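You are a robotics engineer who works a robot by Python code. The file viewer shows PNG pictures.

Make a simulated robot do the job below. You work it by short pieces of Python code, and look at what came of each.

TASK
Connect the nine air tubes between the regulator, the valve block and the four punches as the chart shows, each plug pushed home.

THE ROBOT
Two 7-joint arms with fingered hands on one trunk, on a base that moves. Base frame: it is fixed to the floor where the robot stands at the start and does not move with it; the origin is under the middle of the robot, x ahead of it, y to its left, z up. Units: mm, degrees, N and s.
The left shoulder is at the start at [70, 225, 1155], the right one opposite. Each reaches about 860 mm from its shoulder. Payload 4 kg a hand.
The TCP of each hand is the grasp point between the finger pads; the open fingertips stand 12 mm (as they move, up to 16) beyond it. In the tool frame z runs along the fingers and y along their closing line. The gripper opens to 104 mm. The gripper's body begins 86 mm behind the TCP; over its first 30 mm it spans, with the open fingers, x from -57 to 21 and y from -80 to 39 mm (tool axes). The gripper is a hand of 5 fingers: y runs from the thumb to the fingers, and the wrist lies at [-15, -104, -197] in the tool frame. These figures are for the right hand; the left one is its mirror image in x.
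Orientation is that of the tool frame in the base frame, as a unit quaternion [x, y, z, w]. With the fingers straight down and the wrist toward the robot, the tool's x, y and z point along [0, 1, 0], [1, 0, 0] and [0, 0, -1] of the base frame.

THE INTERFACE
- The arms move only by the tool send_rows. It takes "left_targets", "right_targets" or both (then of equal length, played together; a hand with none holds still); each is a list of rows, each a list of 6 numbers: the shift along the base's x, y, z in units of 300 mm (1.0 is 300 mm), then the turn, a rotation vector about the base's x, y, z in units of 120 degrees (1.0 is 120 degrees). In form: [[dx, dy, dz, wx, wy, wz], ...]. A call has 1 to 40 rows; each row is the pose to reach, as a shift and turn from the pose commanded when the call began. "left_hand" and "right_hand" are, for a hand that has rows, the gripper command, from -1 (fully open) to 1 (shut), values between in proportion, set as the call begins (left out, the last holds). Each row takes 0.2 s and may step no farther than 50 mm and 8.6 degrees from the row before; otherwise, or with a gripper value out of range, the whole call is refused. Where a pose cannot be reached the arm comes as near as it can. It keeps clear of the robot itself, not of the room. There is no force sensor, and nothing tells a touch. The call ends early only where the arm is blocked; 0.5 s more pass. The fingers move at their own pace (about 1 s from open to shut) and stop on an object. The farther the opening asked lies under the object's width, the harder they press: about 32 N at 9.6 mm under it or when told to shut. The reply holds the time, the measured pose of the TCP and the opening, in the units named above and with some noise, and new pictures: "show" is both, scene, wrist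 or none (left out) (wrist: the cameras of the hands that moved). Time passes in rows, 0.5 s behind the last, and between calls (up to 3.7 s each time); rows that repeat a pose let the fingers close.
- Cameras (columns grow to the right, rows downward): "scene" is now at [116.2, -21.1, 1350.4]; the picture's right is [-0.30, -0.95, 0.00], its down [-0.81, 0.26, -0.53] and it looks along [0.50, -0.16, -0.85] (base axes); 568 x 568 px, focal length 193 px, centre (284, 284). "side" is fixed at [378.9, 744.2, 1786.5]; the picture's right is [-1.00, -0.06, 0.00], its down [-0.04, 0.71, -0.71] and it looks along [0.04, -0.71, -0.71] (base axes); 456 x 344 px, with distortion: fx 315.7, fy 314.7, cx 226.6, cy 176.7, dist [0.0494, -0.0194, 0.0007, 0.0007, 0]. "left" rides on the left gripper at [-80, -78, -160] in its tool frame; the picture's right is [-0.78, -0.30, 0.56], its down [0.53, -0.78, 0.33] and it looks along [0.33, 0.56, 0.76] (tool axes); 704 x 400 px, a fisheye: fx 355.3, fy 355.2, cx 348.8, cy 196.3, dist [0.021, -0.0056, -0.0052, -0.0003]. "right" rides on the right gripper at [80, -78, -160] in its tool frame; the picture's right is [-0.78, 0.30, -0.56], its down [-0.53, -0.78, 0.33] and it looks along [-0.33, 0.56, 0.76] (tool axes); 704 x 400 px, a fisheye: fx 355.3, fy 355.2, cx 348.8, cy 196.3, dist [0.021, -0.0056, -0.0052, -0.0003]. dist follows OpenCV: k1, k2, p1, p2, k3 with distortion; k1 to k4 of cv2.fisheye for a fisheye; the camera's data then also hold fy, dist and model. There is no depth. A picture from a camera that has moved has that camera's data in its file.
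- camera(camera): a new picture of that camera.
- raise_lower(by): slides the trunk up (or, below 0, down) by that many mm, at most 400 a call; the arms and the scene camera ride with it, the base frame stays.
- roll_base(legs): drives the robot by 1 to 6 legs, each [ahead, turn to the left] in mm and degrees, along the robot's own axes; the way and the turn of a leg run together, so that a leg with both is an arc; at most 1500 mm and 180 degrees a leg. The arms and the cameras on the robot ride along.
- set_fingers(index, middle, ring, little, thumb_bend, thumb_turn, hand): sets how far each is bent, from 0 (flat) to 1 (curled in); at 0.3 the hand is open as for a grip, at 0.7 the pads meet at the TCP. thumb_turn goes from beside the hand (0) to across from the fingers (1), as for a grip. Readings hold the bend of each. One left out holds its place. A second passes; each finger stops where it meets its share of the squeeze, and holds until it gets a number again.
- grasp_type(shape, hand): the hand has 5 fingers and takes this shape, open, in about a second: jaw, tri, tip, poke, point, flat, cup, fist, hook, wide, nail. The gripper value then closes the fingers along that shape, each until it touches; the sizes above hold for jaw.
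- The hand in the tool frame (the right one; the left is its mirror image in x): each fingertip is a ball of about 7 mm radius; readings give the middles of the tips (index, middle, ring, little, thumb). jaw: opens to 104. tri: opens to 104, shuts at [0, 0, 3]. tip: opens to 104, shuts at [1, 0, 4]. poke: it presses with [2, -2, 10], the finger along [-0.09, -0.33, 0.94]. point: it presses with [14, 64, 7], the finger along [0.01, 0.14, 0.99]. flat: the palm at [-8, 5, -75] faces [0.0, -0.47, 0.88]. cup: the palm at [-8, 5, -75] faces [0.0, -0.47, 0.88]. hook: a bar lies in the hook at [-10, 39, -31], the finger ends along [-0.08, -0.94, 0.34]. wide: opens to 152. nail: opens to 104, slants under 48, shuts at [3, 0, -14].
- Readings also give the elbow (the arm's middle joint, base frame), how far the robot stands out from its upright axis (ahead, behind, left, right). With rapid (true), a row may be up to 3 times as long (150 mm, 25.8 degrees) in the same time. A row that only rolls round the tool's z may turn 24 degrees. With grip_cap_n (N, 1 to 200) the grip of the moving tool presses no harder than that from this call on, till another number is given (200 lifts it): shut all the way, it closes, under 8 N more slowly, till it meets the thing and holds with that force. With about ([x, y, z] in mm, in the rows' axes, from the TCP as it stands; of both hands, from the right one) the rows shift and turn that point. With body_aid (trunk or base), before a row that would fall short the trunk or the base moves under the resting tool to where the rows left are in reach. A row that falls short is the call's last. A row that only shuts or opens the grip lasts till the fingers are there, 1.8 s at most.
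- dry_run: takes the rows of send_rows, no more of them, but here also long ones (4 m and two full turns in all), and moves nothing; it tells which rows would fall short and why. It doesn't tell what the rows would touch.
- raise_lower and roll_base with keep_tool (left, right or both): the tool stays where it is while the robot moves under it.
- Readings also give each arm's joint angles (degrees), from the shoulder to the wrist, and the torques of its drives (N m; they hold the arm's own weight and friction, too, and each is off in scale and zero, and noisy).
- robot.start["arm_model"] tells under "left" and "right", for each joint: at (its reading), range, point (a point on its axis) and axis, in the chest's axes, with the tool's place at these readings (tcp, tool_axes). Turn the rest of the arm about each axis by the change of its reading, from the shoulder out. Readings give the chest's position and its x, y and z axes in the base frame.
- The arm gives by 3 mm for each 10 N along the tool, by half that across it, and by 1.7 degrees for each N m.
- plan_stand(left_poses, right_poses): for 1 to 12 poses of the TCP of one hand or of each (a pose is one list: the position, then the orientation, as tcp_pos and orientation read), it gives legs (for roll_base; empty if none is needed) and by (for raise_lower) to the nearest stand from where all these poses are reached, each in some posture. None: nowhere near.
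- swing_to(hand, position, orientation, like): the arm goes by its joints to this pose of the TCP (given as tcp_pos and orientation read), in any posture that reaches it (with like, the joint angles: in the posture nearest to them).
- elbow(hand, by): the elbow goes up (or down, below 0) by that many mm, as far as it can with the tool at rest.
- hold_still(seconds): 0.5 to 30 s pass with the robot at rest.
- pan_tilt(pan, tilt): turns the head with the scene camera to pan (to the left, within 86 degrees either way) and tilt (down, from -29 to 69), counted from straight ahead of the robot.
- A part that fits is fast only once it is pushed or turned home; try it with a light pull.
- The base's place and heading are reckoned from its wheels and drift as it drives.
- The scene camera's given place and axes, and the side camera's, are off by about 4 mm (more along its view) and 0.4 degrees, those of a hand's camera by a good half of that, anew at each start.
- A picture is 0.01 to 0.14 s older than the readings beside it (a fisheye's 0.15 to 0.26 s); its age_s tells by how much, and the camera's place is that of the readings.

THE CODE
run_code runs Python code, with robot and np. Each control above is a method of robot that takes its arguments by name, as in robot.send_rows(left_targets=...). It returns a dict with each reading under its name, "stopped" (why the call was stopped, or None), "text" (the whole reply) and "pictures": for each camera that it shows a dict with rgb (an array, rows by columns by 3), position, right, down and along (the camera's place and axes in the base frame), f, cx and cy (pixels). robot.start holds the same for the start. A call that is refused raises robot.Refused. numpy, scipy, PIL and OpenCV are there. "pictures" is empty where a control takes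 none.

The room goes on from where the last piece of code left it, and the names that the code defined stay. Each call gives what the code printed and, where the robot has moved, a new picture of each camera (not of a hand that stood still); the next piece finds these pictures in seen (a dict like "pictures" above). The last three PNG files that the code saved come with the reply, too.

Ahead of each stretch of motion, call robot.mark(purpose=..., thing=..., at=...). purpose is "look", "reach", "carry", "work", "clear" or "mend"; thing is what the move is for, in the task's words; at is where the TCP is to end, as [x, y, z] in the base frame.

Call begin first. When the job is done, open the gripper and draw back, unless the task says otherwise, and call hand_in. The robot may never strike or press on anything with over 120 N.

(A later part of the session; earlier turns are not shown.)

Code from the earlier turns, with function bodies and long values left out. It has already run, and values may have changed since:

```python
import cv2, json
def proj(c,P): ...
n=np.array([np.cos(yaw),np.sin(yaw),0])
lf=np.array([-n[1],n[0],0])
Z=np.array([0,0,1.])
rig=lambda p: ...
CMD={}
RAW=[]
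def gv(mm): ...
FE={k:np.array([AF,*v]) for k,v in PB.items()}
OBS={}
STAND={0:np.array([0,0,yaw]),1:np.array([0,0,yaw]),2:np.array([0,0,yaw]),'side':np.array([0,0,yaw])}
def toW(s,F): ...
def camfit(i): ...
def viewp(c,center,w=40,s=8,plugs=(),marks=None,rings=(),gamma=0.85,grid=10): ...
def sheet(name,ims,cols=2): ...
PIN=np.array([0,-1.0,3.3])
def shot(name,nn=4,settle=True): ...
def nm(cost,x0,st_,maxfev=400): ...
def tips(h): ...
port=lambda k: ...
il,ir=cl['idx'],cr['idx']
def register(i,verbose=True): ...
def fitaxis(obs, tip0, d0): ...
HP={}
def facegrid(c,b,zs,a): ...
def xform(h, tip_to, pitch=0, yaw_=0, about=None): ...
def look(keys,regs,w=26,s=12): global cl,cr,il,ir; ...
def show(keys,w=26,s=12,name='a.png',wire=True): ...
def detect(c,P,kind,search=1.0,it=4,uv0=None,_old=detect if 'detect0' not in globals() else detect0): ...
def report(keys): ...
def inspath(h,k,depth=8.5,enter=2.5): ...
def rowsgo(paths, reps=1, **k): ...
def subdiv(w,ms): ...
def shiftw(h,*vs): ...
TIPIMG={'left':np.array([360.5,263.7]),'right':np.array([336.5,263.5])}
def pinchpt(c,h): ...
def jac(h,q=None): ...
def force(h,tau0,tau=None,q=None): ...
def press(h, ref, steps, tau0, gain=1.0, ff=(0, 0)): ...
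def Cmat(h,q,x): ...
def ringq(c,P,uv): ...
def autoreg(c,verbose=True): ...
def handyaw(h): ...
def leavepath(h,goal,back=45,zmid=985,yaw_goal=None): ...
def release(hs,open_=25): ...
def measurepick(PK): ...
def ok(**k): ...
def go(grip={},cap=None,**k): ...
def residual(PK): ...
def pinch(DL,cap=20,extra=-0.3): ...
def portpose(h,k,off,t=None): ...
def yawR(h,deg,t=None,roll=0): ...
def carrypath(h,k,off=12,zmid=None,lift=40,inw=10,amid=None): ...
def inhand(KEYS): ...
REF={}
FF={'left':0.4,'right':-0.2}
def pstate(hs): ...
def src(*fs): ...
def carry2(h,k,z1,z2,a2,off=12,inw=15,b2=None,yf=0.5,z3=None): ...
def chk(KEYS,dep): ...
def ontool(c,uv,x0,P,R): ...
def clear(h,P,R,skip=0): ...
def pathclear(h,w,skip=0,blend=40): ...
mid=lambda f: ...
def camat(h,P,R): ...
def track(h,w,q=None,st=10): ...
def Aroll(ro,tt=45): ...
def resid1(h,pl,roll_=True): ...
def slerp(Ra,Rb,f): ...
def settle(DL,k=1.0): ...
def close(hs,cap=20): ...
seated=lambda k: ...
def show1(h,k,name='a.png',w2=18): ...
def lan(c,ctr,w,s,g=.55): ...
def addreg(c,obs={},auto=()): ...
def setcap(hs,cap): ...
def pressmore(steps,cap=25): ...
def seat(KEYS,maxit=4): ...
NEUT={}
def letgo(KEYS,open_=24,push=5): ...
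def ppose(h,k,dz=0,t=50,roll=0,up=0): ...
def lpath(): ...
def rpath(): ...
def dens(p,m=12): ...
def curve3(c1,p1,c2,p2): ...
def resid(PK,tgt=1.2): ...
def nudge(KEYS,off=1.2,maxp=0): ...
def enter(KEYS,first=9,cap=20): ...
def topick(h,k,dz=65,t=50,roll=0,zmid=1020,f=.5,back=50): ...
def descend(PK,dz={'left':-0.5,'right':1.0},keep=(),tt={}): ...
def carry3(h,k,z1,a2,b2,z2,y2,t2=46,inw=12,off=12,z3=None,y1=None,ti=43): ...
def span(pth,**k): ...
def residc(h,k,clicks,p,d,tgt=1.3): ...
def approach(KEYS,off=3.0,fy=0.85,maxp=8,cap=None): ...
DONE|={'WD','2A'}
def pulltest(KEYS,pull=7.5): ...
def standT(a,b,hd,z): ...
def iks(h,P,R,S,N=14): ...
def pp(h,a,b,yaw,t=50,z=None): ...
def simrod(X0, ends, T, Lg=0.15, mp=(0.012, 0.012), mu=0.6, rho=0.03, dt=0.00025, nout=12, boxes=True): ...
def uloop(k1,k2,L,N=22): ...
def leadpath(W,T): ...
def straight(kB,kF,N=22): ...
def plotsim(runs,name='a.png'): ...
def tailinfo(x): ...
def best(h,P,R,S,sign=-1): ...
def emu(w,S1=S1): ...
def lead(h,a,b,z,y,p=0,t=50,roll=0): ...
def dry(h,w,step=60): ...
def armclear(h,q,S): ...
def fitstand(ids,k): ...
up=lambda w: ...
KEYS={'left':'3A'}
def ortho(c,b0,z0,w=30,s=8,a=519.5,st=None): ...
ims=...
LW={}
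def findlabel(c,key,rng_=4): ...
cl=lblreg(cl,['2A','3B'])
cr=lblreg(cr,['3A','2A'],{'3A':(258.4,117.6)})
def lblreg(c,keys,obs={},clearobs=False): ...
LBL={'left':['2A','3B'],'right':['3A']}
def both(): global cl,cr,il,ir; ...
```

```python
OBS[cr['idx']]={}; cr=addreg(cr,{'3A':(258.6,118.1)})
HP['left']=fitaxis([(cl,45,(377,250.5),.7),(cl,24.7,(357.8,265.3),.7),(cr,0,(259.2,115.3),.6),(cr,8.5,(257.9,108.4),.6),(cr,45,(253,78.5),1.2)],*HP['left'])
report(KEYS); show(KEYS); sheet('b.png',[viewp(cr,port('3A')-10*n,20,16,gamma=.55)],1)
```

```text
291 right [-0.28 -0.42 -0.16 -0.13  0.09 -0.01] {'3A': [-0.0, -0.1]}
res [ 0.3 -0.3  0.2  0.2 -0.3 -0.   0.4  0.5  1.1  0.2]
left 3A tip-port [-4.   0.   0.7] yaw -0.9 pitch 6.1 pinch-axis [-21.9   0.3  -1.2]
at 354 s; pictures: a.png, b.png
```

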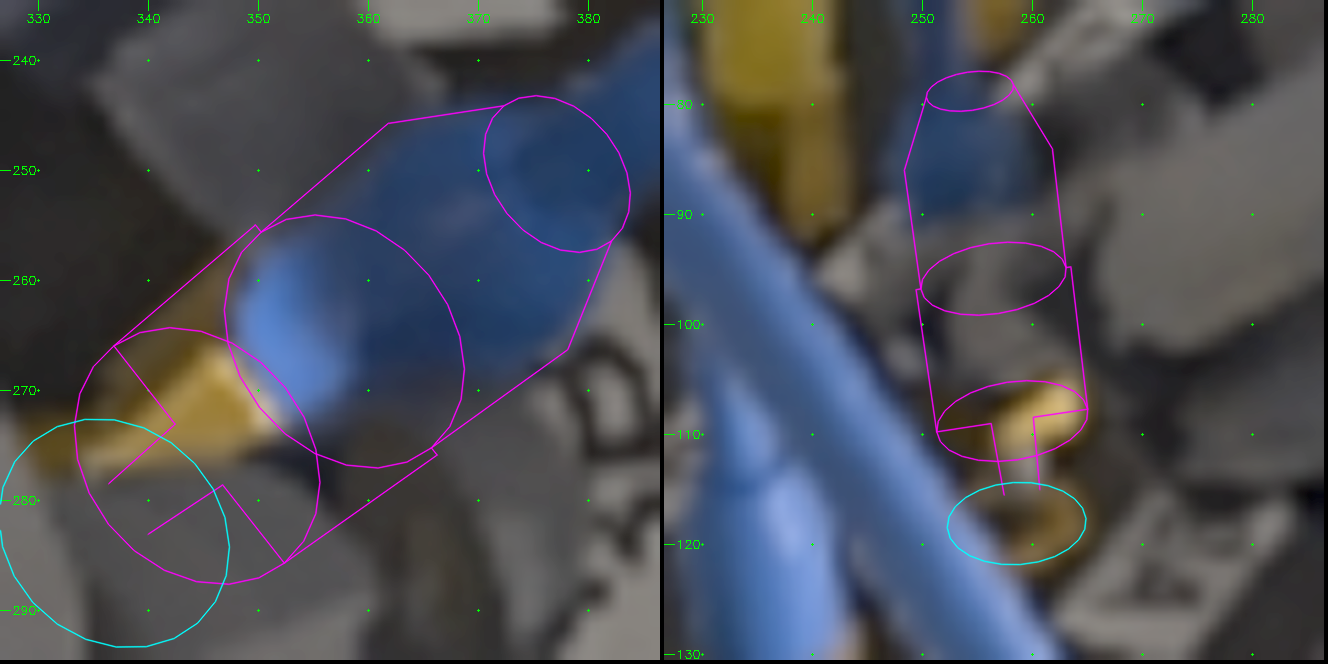

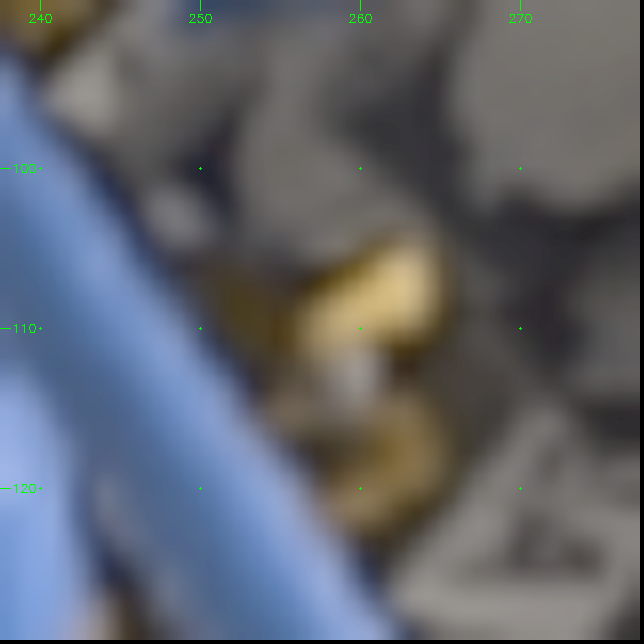

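```python
LBL['right']=[]
enter(KEYS); chk(KEYS,3.3)
```

```text
left s 27.5 OFF [0.7 0.4 0.1]
left tcp [ 474.3 -163.7  956. ] gap 10.0 q [ 40.  -1. -51.  91.  11. -73. -20.] el [ 354.  231. 1010.] err(rig) [-6.6 -5.1  2.1] rot [ 0.1  0.1 -0. ]
t 355.3 base [1.9, 175.0, -26.0] chest [-0.9, 174.1, 1253.7]
  left cmd [9.7 2.2 0.1] meas [ 3.1 -2.9  2.2] F [8.3 1.4 0.8] gap 10.0 [ -0.9   9.7   3.3  -1.5 -11.3   2.3]
292 left no ports
293 right no ports
  2A [2.4 1.8] 1.1;  3B [2.6 2.5] 0.92;292 left [ 0.56 -2.09  0.26 -0.17 -0.16 -0.03] {'2A_l': [-0.1, -0.1], '3B_l': [0.2, 0.0]}
at 355 s; pictures: scene, left, side, a.png
```

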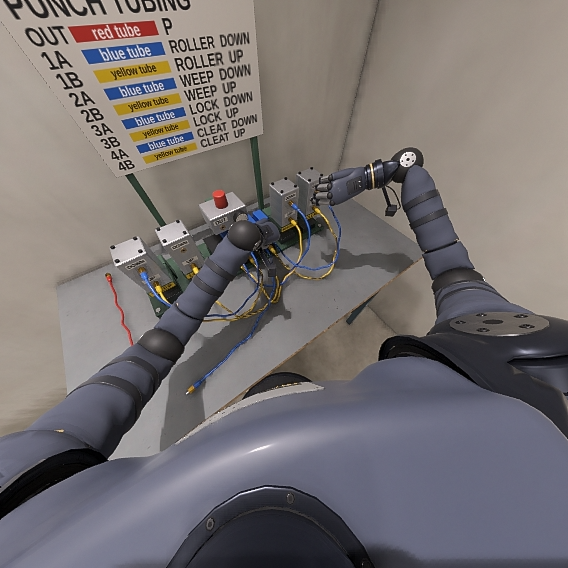

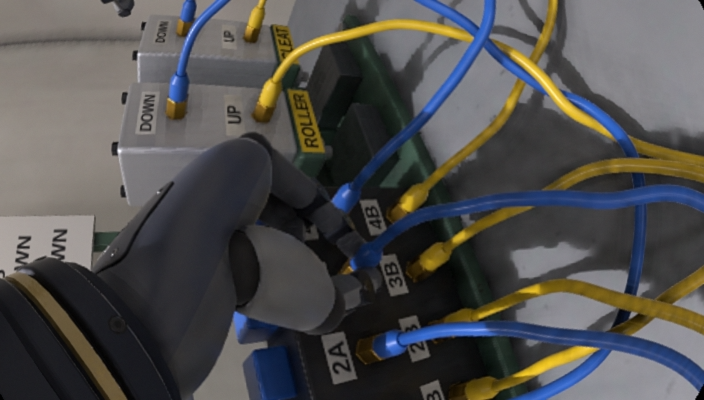

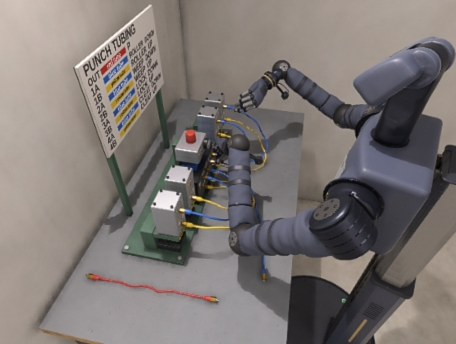

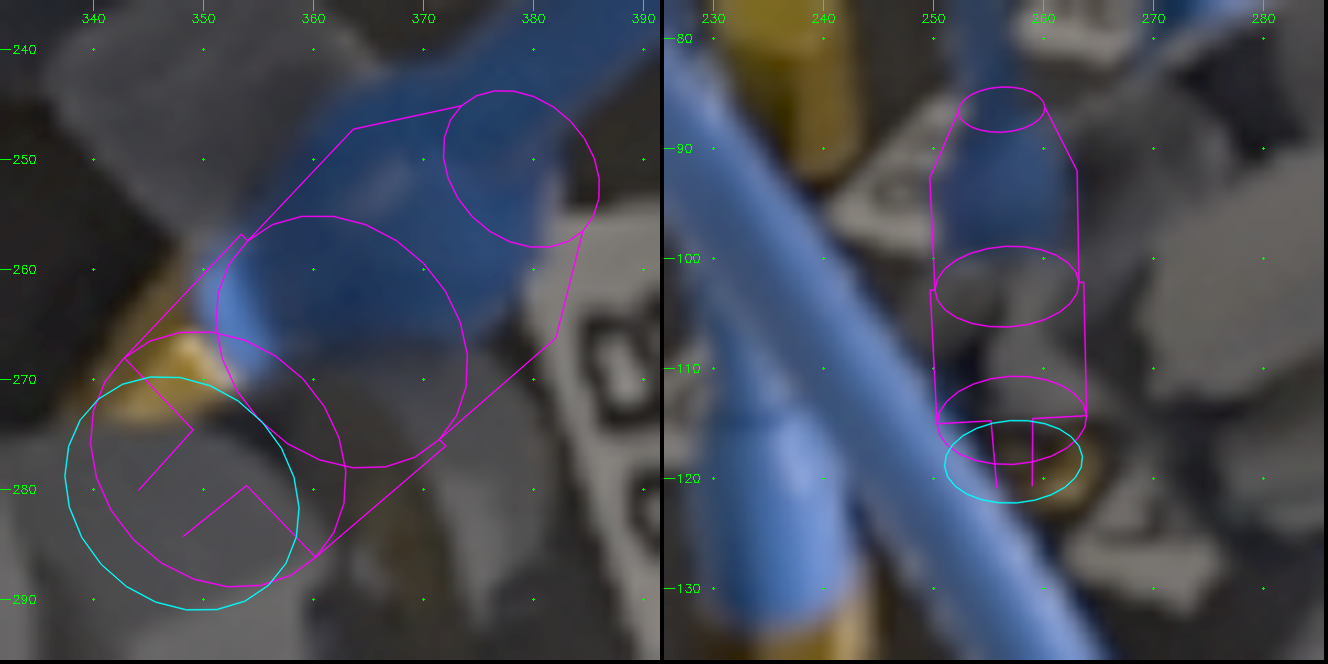

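```python
FF['left']=0.9; REF['left']=REF['left']+1.0*lf-0.3*Z
P,R=CMD['left']; rowsgo({'left':[(P+1*n+3.5*lf-1.5*Z,R),(P+4*n+6.5*lf-2.5*Z,R)]},grip_cap_n=24); pstate(KEYS); chk(KEYS,4)
```

```text
left tcp [ 478.1 -158.6  954.5] gap 9.4 q [ 40.  -0. -50.  92.  12. -72. -21.] el [ 357.  234. 1009.] err(rig) [-7.6 -6.   3.1] rot [-0.2  0.2 -0.2]
t 356.2 base [1.9, 175.0, -26.0] chest [0.2, 174.4, 1254.1]
  left cmd [13.7  7.7 -2.1] meas [6.1 1.7 1. ] F [12.2  4.3 -1.3] gap 9.4 [ -4.2  10.2   4.   -1.5 -11.3   2.3]
294 left no ports
295 right no ports
  2A [ 1.8 -0.5] 0.95;  3B [ 2.  -0.3] 0.67;294 left [-0.65 -1.16  0.05 -0.15  0.05 -0.03] {'2A_l': [-0.1, -0.0], '3B_l': [0.0, -0.1]}
at 356 s; pictures: scene, left, side, a.png
```

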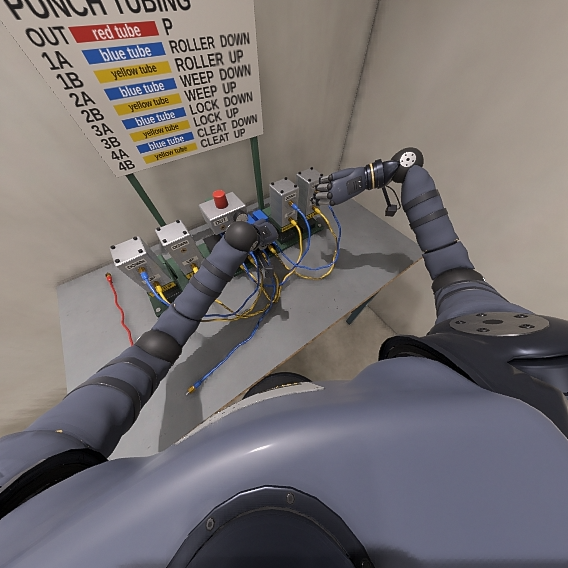

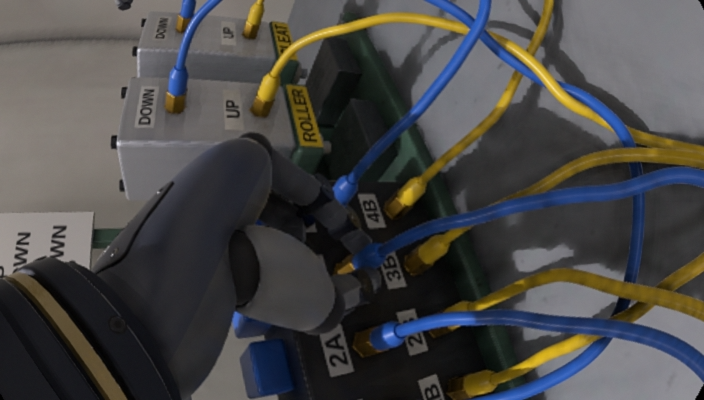

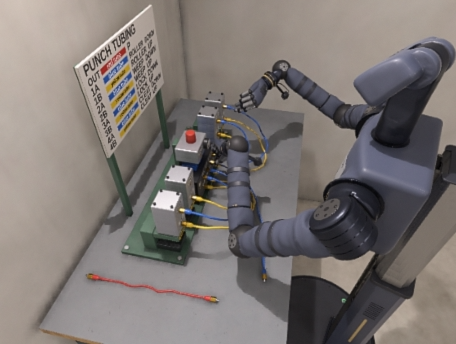

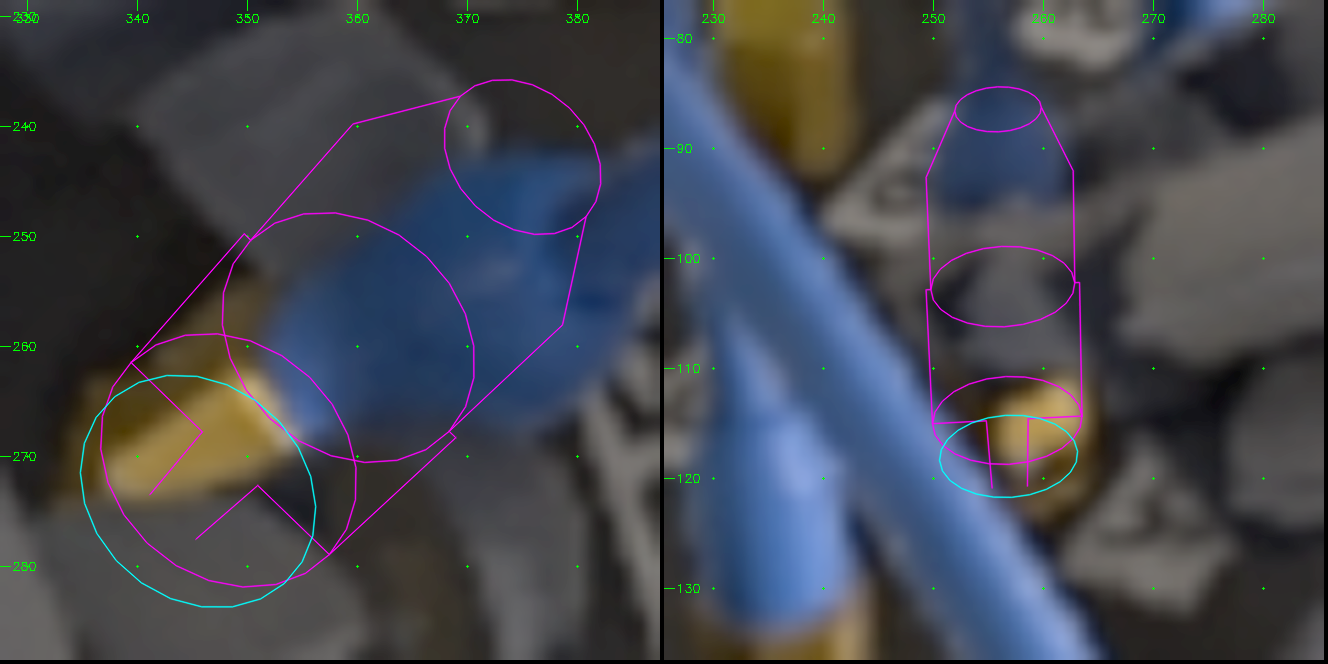

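```python
FF['left']=0.5; REF['left']=REF['left']-1.3*lf
P,R=CMD['left']; rowsgo({'left':[(P+1.5*n-1.5*lf,R),(P+5*n-1.5*lf-0.3*Z,R)]},grip_cap_n=25); pstate(KEYS); chk(KEYS,6)
```

```text
left tcp [ 482.1 -160.2  953.9] gap 9.5 q [ 40.  -0. -50.  91.  13. -72. -21.] el [ 357.  236. 1012.] err(rig) [-8.4 -5.5  2.8] rot [ 0.   0.3 -0.2]
t 356.9 base [1.9, 175.0, -26.0] chest [0.0, 174.5, 1254.1]
  left cmd [18.7  7.5 -2.4] meas [10.3  2.   0.4] F [14.1  5.1  0. ] gap 9.5 [ -3.3   9.8   4.   -1.5 -11.3   2.3]
296 left no ports
297 right no ports
  2A [0.7 0.4] 0.92;  3B [1.4 1.7] 0.73;296 left [ 0.07 -1.02 -1.55 -0.15 -0.12 -0.02] {'2A_l': [-0.3, 0.2], '3B_l': [0.4, -0.3]}
at 357 s; pictures: scene, left, side, a.png
```

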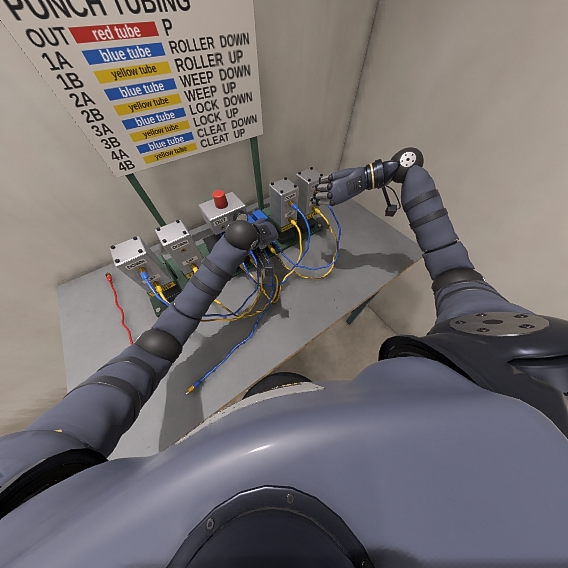

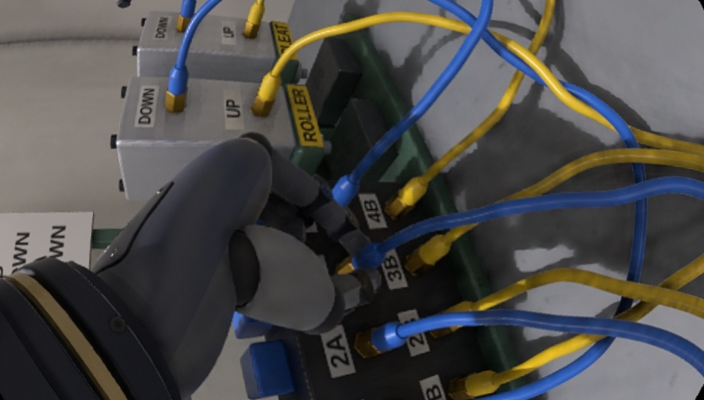

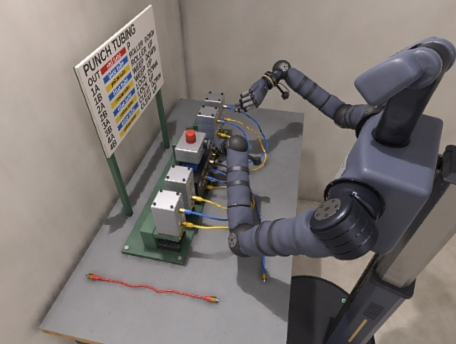

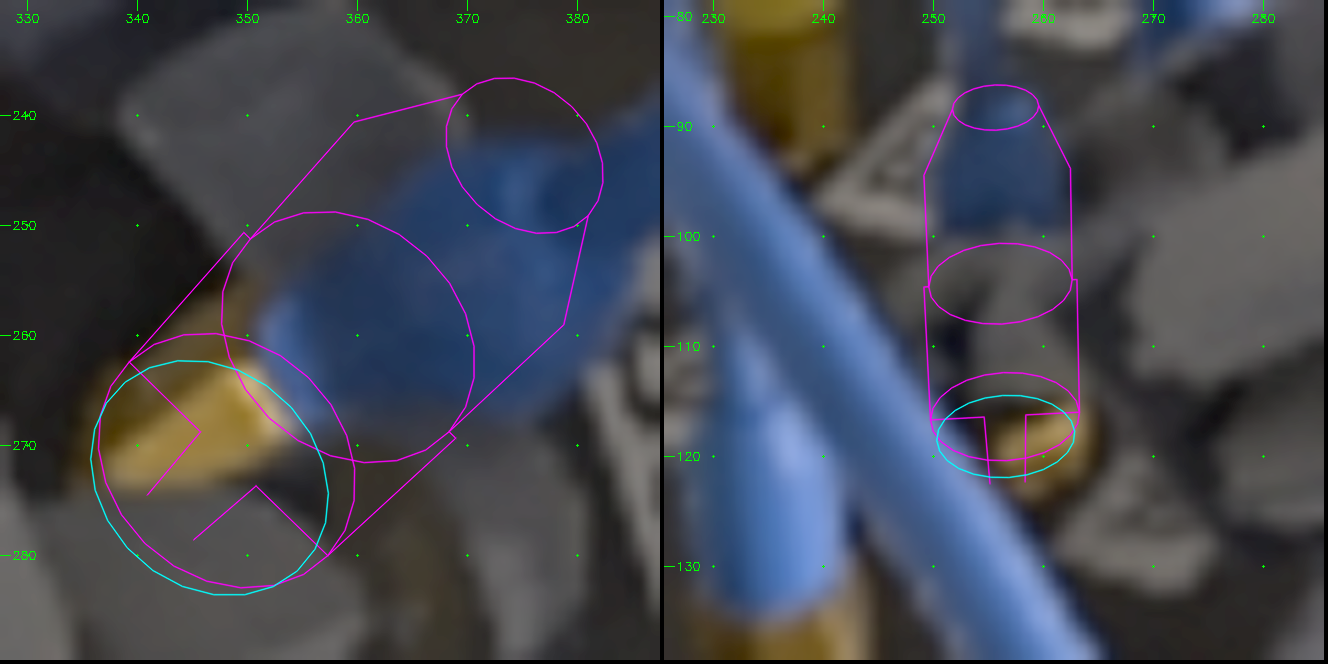

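```python
REF['left']=REF['left']-0.7*lf
P,R=CMD['left']; rowsgo({'left':[(P+0.5*n-3*lf,R),(P+4.5*n-3*lf,R)]}); pstate(KEYS); chk(KEYS,8.5)
```

```text
left tcp [ 481.4 -162.8  955.4] gap 9.7 q [ 41.  -1. -50.  90.  13. -72. -22.] el [ 353.  230. 1014.] err(rig) [-13.2  -5.1   4.3] rot [ 0.2  0.5 -0.2]
t 357.7 base [1.9, 175.0, -26.0] chest [-2.1, 175.4, 1252.4]
  left cmd [23.2  5.2 -2.4] meas [10.   0.   1.9] F [19.9  1.  -1.3] gap 9.7 [ -3.3   9.8   4.   -2.6 -11.6   3.1]
298 left no ports
299 right no ports
  2A [2.2 0.3] 1.09;  3B [2.3 0.7] 0.89;298 left [-0.18 -1.6   0.36 -0.14 -0.02 -0.06] {'2A_l': [-0.1, -0.1], '3B_l': [0.1, 0.0]}
at 358 s; pictures: scene, side, a.png
```

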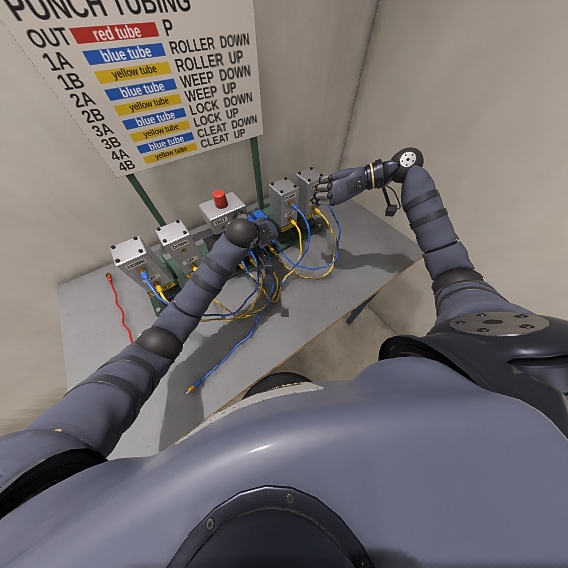

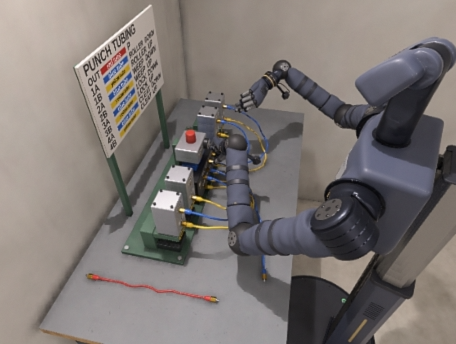

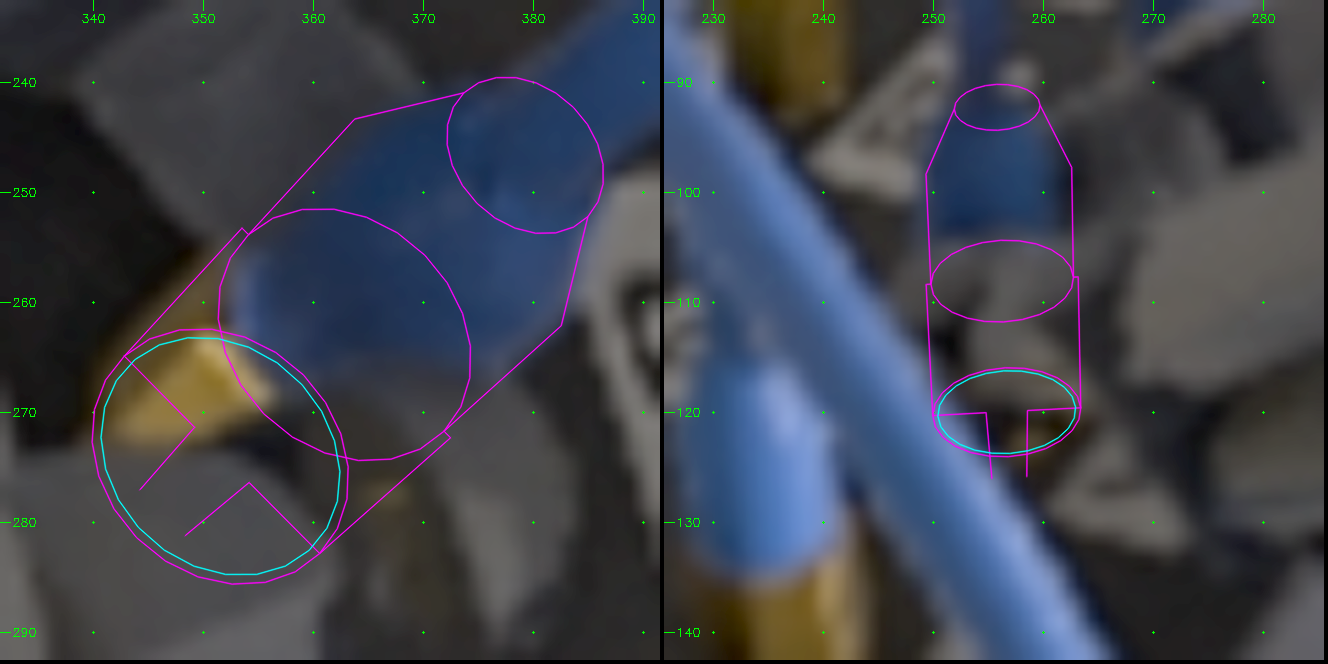

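```python
pressmore({'left':3}); DONE.add('3A')
pulltest(KEYS,7.5); chk(KEYS,8.5)
```

```text
left cmd [26.2  6.  -3.5] meas [15.2  1.4  3.2] F [20.1  1.  -4.4] gap 10.5 [ -8.5   8.3   4.9  -6.1 -12.2   2.5]
left tcp [ 480.9 -164.1  956.2] gap 9.5 q [ 40.  -1. -51.  91.  11. -72. -20.] el [ 353.  230. 1012.] err(rig) [ 2.  -1.   2.6] rot [ 0.  -0.2  0.2]
t 360.1 base [2.1, 174.9, -25.9] chest [2.4, 175.5, 1253.6]
  left cmd [ 7.7 -0.4  0.1] meas [ 9.7 -1.3  2.7] F [-0.9 -3.5 -2.2] gap 9.5 [ -2.    8.8   3.1  -0.8 -11.6   3.5]
300 left no ports
301 right no ports
  2A [ 2.5 -0.1] 1.09;  3B [2.6 0.4] 0.92;300 left [-0.49 -1.85  0.23 -0.15 -0.   -0.08] {'2A_l': [-0.1, -0.1], '3B_l': [0.1, 0.0]}
at 360 s; pictures: scene, right, side, a.png
```

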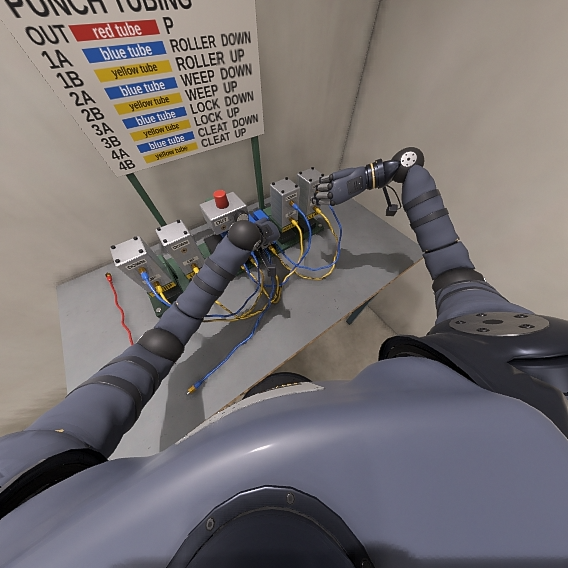

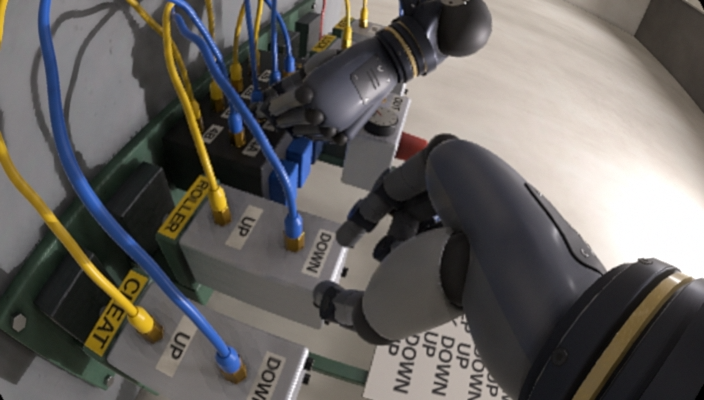

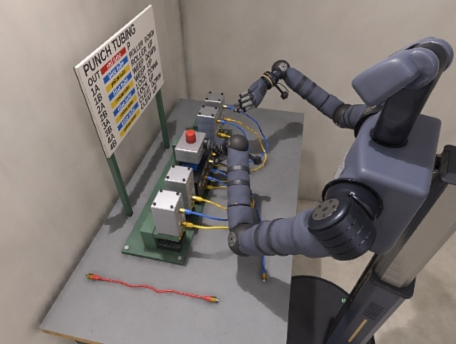

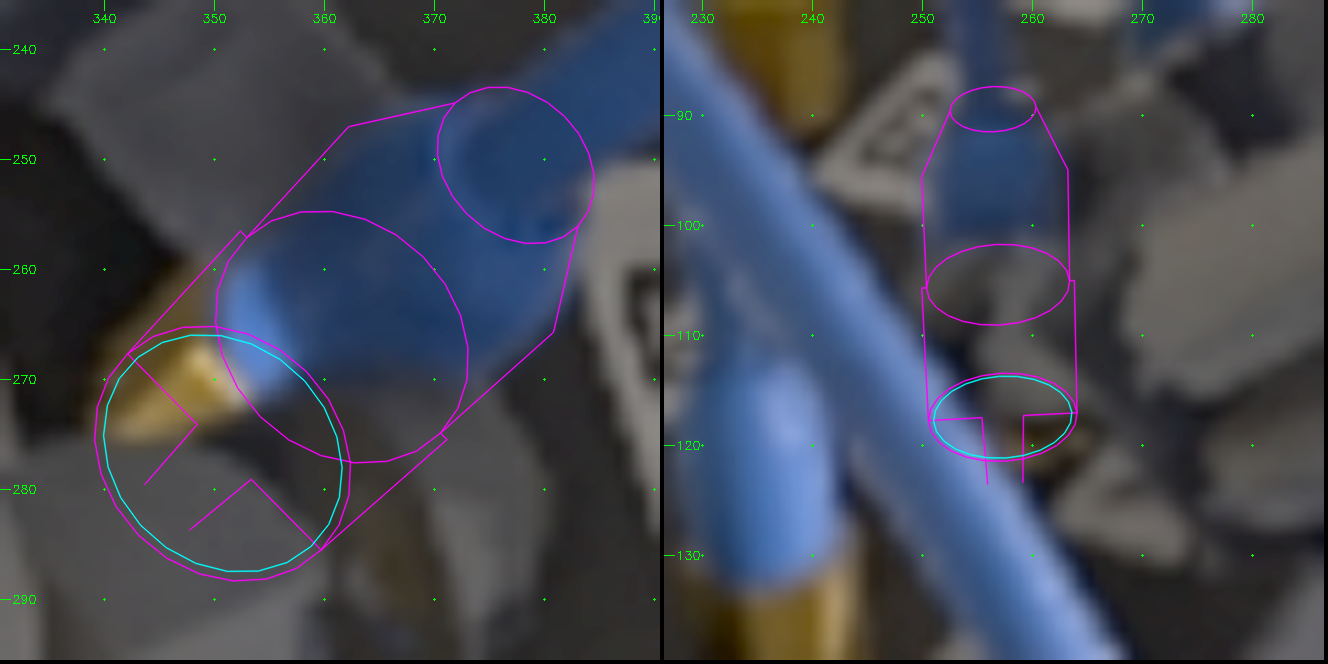

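```python
P,R=CMD['left']; NEUT['left']=P+0.8*n+1.0*lf-0.5*Z
rowsgo({'left':[(P-2.5*n+0.3*lf,R),(P-5*n-0.3*lf,R)]}); pstate(KEYS); chk(KEYS,8.5)
```

```text
left tcp [ 476.3 -163.7  956. ] gap 8.2 q [ 40.  -1. -51.  92.  10. -73. -20.] el [ 352.  230. 1007.] err(rig) [ 2.4 -0.9  2.4] rot [-0.1 -0.5  0.1]
t 361.0 base [2.0, 175.0, -26.0] chest [2.2, 175.5, 1253.6]
  left cmd [ 2.7 -0.7  0.1] meas [ 5.1 -1.6  2.5] F [-2.3 -2.9 -5.5] gap 8.2 [ -1.1   7.1   2.7   1.  -11.9   2.5]
302 left no ports
303 right no ports
  2A [0.2 1.3] 1.19;  3B [-0.4  0.6] 0.74;302 left [ 0.8   0.29  1.88  0.06 -0.04  0.01] {'2A_l': [0.2, -0.2], '3B_l': [-0.1, 0.3]}
at 361 s; pictures: scene, left, side, a.png
```

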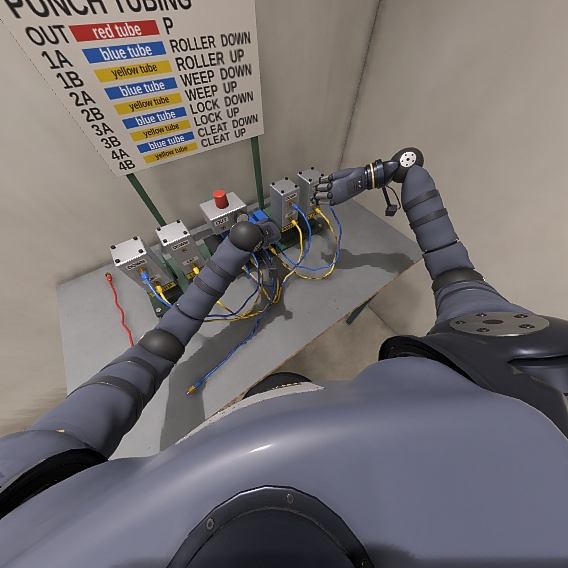

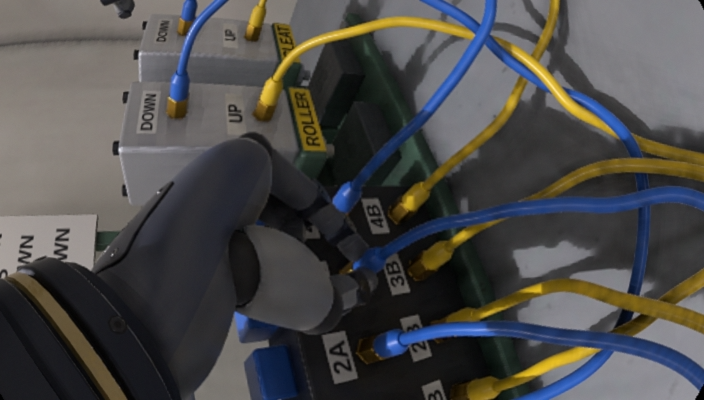

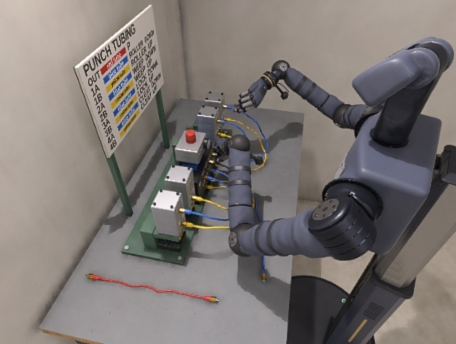

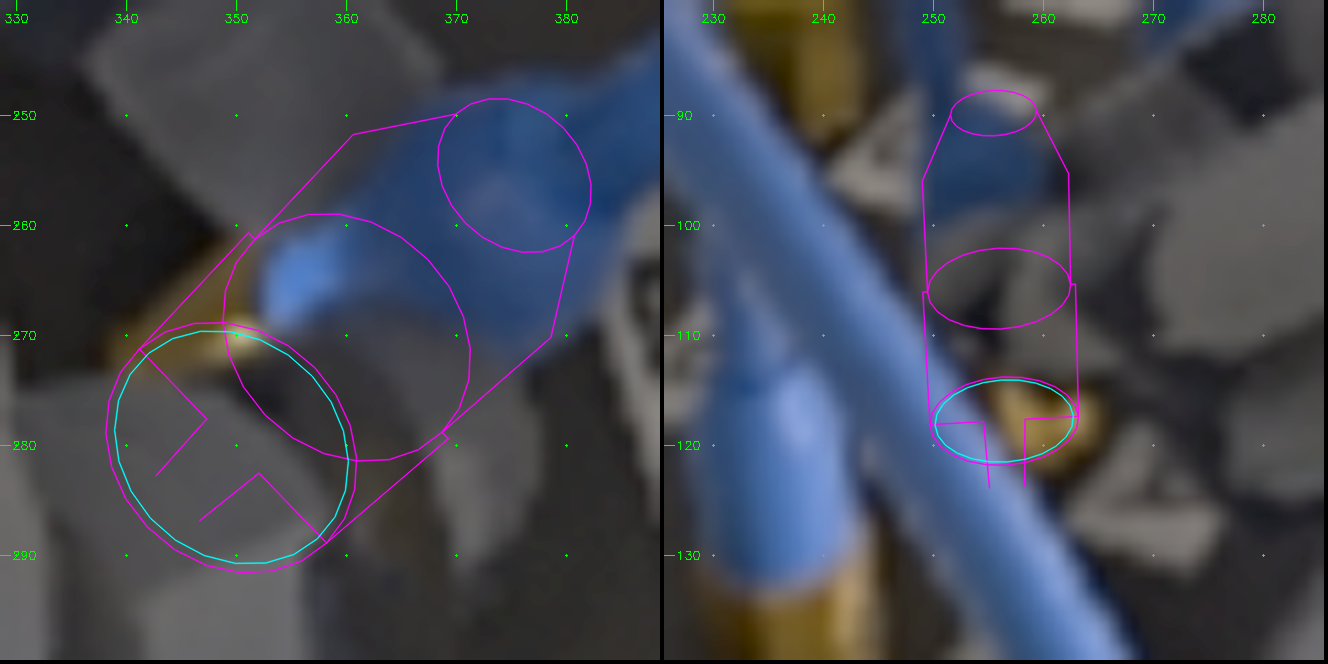

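```python
robot.mark(purpose='mend',thing='blue plug in 3A',at=(REF['left']+7*n).round().tolist())
P,R=CMD['left']; R2=yawR('left',2,39); P2=REF['left']+7.0*n+1.3*lf-1.3*Z+R@PIN-R2@PIN
rowsgo({'left':[(P,R),(P,R),((P+P2)/2,slerp(R,R2,.5)),(P2,R2)]},left_hand=gv(22)); pstate(KEYS); chk(KEYS,8.5)
print(rig(pinchpt(cl,'left')-port('3A')))
```

```text
left tcp [ 477.1 -162.6  953.3] gap 22.5 q [ 39.   1. -54.  93.   8. -69. -23.] el [ 353.  242. 1007.] err(rig) [-0.9 -1.8  1.3] rot [0.3 0.2 0.1]
t 363.1 base [2.0, 175.0, -26.0] chest [1.8, 174.9, 1254.7]
  left cmd [ 6.6  1.4 -1.5] meas [ 5.7 -0.4 -0.2] F [ 2.2 -1.9 -2.1] gap 22.5 [ -1.   17.3   4.2  -0.4 -19.5   3. ]
304 left no ports
305 right no ports
  2A [1.7 1.5] 0.93;  3B [2.4 1.7] 0.97;304 left [ 0.62 -1.33  0.17 -0.22 -0.01  0.13] {'2A_l': [0.1, 0.1], '3B_l': [-0.1, -0.2]}
[-22.28   0.4   -1.09]
at 363 s; pictures: scene, left, side, a.png
```

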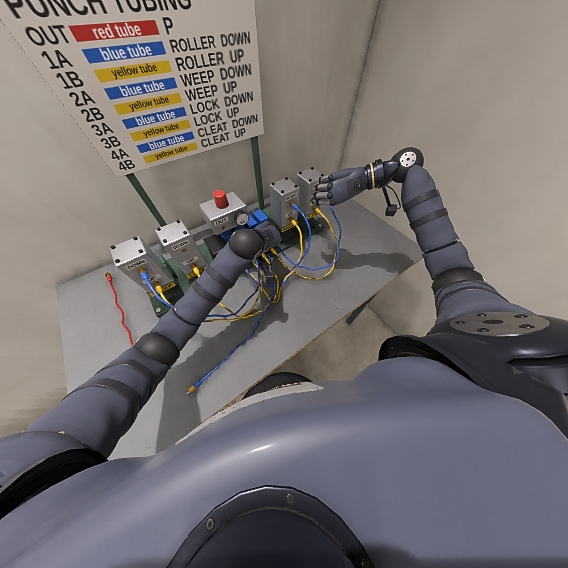

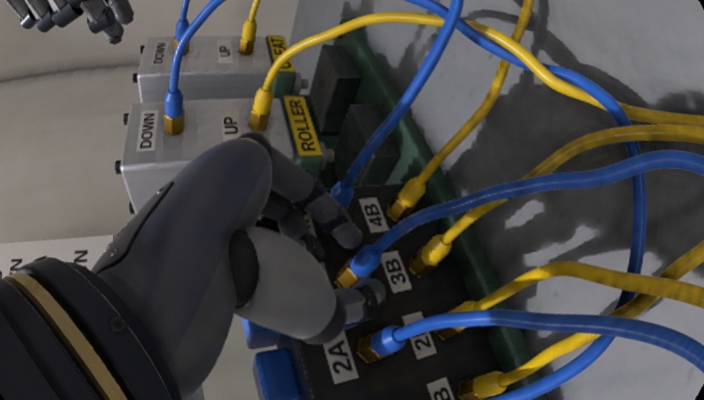

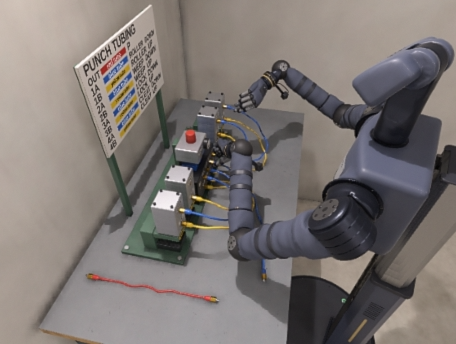

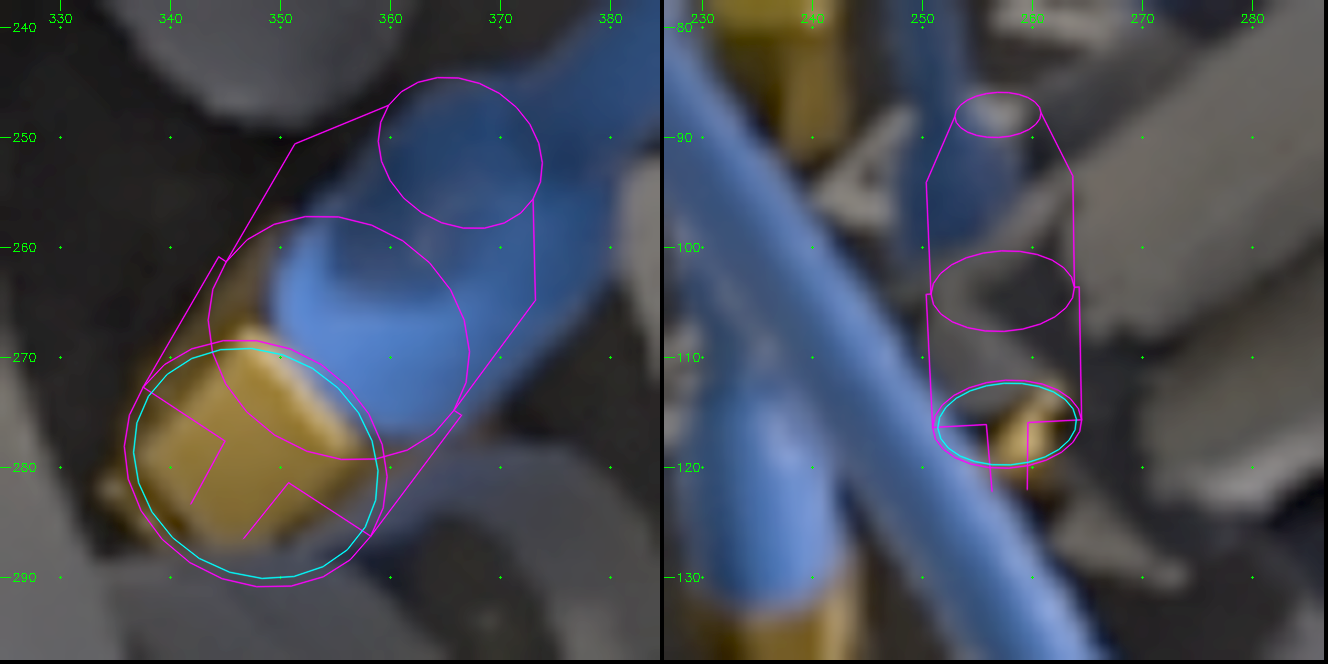

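```python
HP['left']=fitaxis([(cl,45,(373,251),.8),(cl,24.7,(359.7,266.7),.6),(cl,8.5,(348.7,278),.9),(cr,45,(251.5,88.5),1.0),(cr,36,(252.5,95),1.5)],*HP['left'])
report(KEYS); t,d=HP['left']; g=pinchpt(cl,'left'); print('pinch rel plug', (g-t)@d, rig(g-(t+((g-t)@d)*d)))
show(KEYS)
```

```text
res [ 0.8 -0.3 -0.7  0.2  0.7 -0.1  0.8  0.2  0.4  0.7]
left 3A tip-port [10.3 -1.8 -1.2] yaw -1.5 pitch 5.0 pinch-axis [-7.7 -1.3 -2.8]
pinch rel plug -32.44086466169724 [-0.23  1.32  2.99]
at 363 s; pictures: a.png
```

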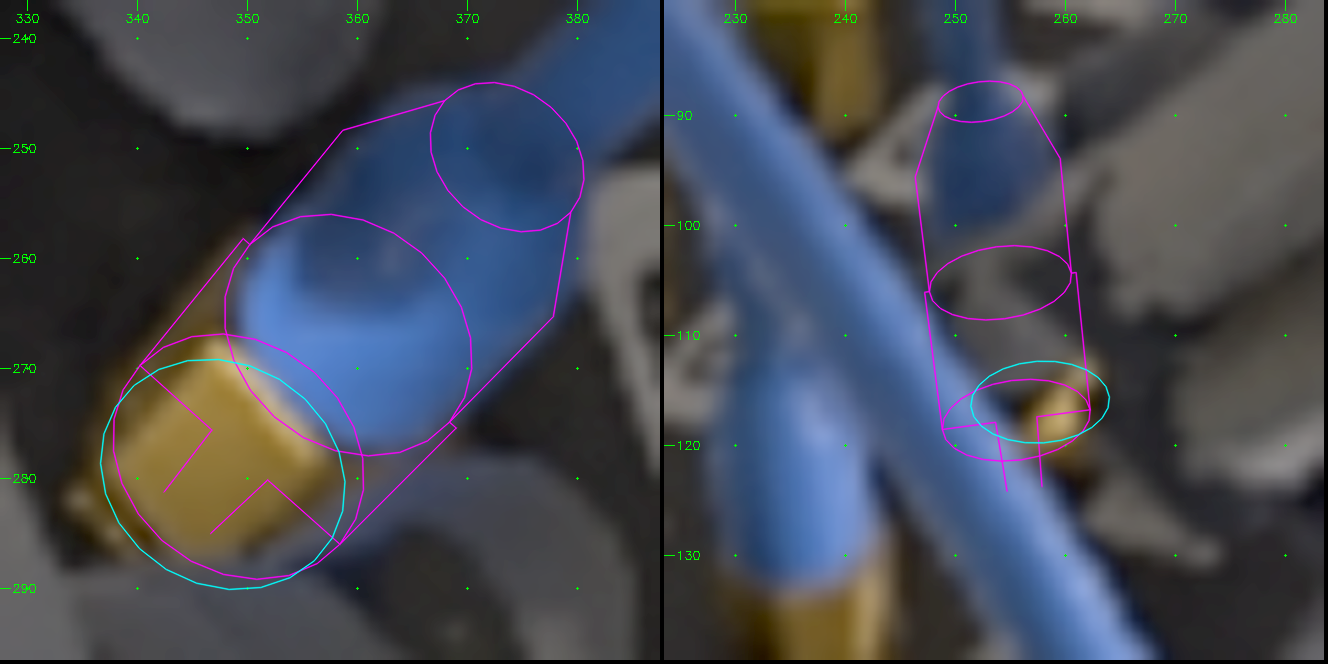

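```python
def pshift(ref,cur,box):
    x0,y0,x1,y1=box; f=lambda im:cv2.resize(np.log(im.astype(np.float32)+8),None,fx=4,fy=4,interpolation=cv2.INTER_CUBIC)
    T=f(ref[y0:y1,x0:x1]); I=f(cur[y0-7:y1+7,x0-7:x1+7]); m=cv2.matchTemplate(I,T,cv2.TM_CCOEFF_NORMED); j=np.unravel_index(m.argmax(),m.shape); return np.array([j[1]/4-7,j[0]/4-7]),m.max()
def obsreg(c,refi,key,boxes):
    s=[pshift(RAW[refi]['rgb'],c['rgb'],b) for b in boxes]; print([(x.tolist(),round(float(v),2)) for x,v in s]); OBS[c['idx']]={}
    return addreg(c,{key:OBS[refi][key]+np.mean([x for x,v in s],0)})
BX3=[(205,122,246,150),(226,60,244,95)]
cr=obsreg(cr,291,'3A',BX3)
HP['left']=fitaxis([(cl,45,(373,251),.8),(cl,24.7,(359.7,266.7),.6),(cl,8.5,(348.7,278),.9),(cr,45,(251.5,88.5),1.0),(cr,36,(252.5,95),1.5)],*HP['left'])
report(KEYS); t,d=HP['left']; g=pinchpt(cl,'left'); print('pinch rel plug', (g-t)@d, rig(g-(t+((g-t)@d)*d)))
```

```text
[([-0.25, -0.25], 0.98), ([-0.25, 0.0], 0.98)]
305 right [-0.21 -0.6  -0.18 -0.21  0.07 -0.02] {'3A': [-0.0, -0.1]}
res [ 1.3 -0.6 -0.5  0.1  0.6 -0.1  1.9  1.   1.2  1.3]
left 3A tip-port [ 9.  -1.3 -0.6] yaw -1.5 pitch 5.4 pinch-axis [-8.9 -0.8 -2.3]
pinch rel plug -31.188977432061826 [-0.21  0.86  2.42]
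at 363 s; pictures: none, as the robot has not moved
```

```python
P,R=CMD['left']; rowsgo({'left':[(P+1.5*n-0.3*lf-2.3*Z,R)]})
both(); g=pinchpt(cl,'left'); print('pinch rel plug', (g-t)@d, rig(g-(t+((g-t)@d)*d)))
sheet('a.png',[viewp(cl,TIPIMG['left'],30,11,[HP['left']],marks=[TIPIMG['left']],gamma=.65),viewp(cr,port('3A')-15*n,30,11,gamma=.6)])
```

```text
left tcp [ 480.  -162.1  949.2] gap 22.5 q [ 39.   1. -54.  92.   8. -69. -23.] el [ 353.  242. 1007.] err(rig) [ 0.4 -0.6 -0.5] rot [0.5 0.3 0.2]
t 363.9 base [2.0, 175.0, -26.0] chest [1.7, 175.1, 1254.7]
306 left no ports
307 right no ports
  2A [1.5 1.4] 0.93;  3B [2.1 2. ] 1.0;306 left [ 0.55 -1.43 -0.21 -0.18 -0.08  0.05] {'2A_l': [-0.0, 0.1], '3B_l': [0.1, -0.2]}
pinch rel plug -28.52822348415717 [ 0.09  0.16 -0.91]
at 364 s; pictures: scene, left, side, a.png
```

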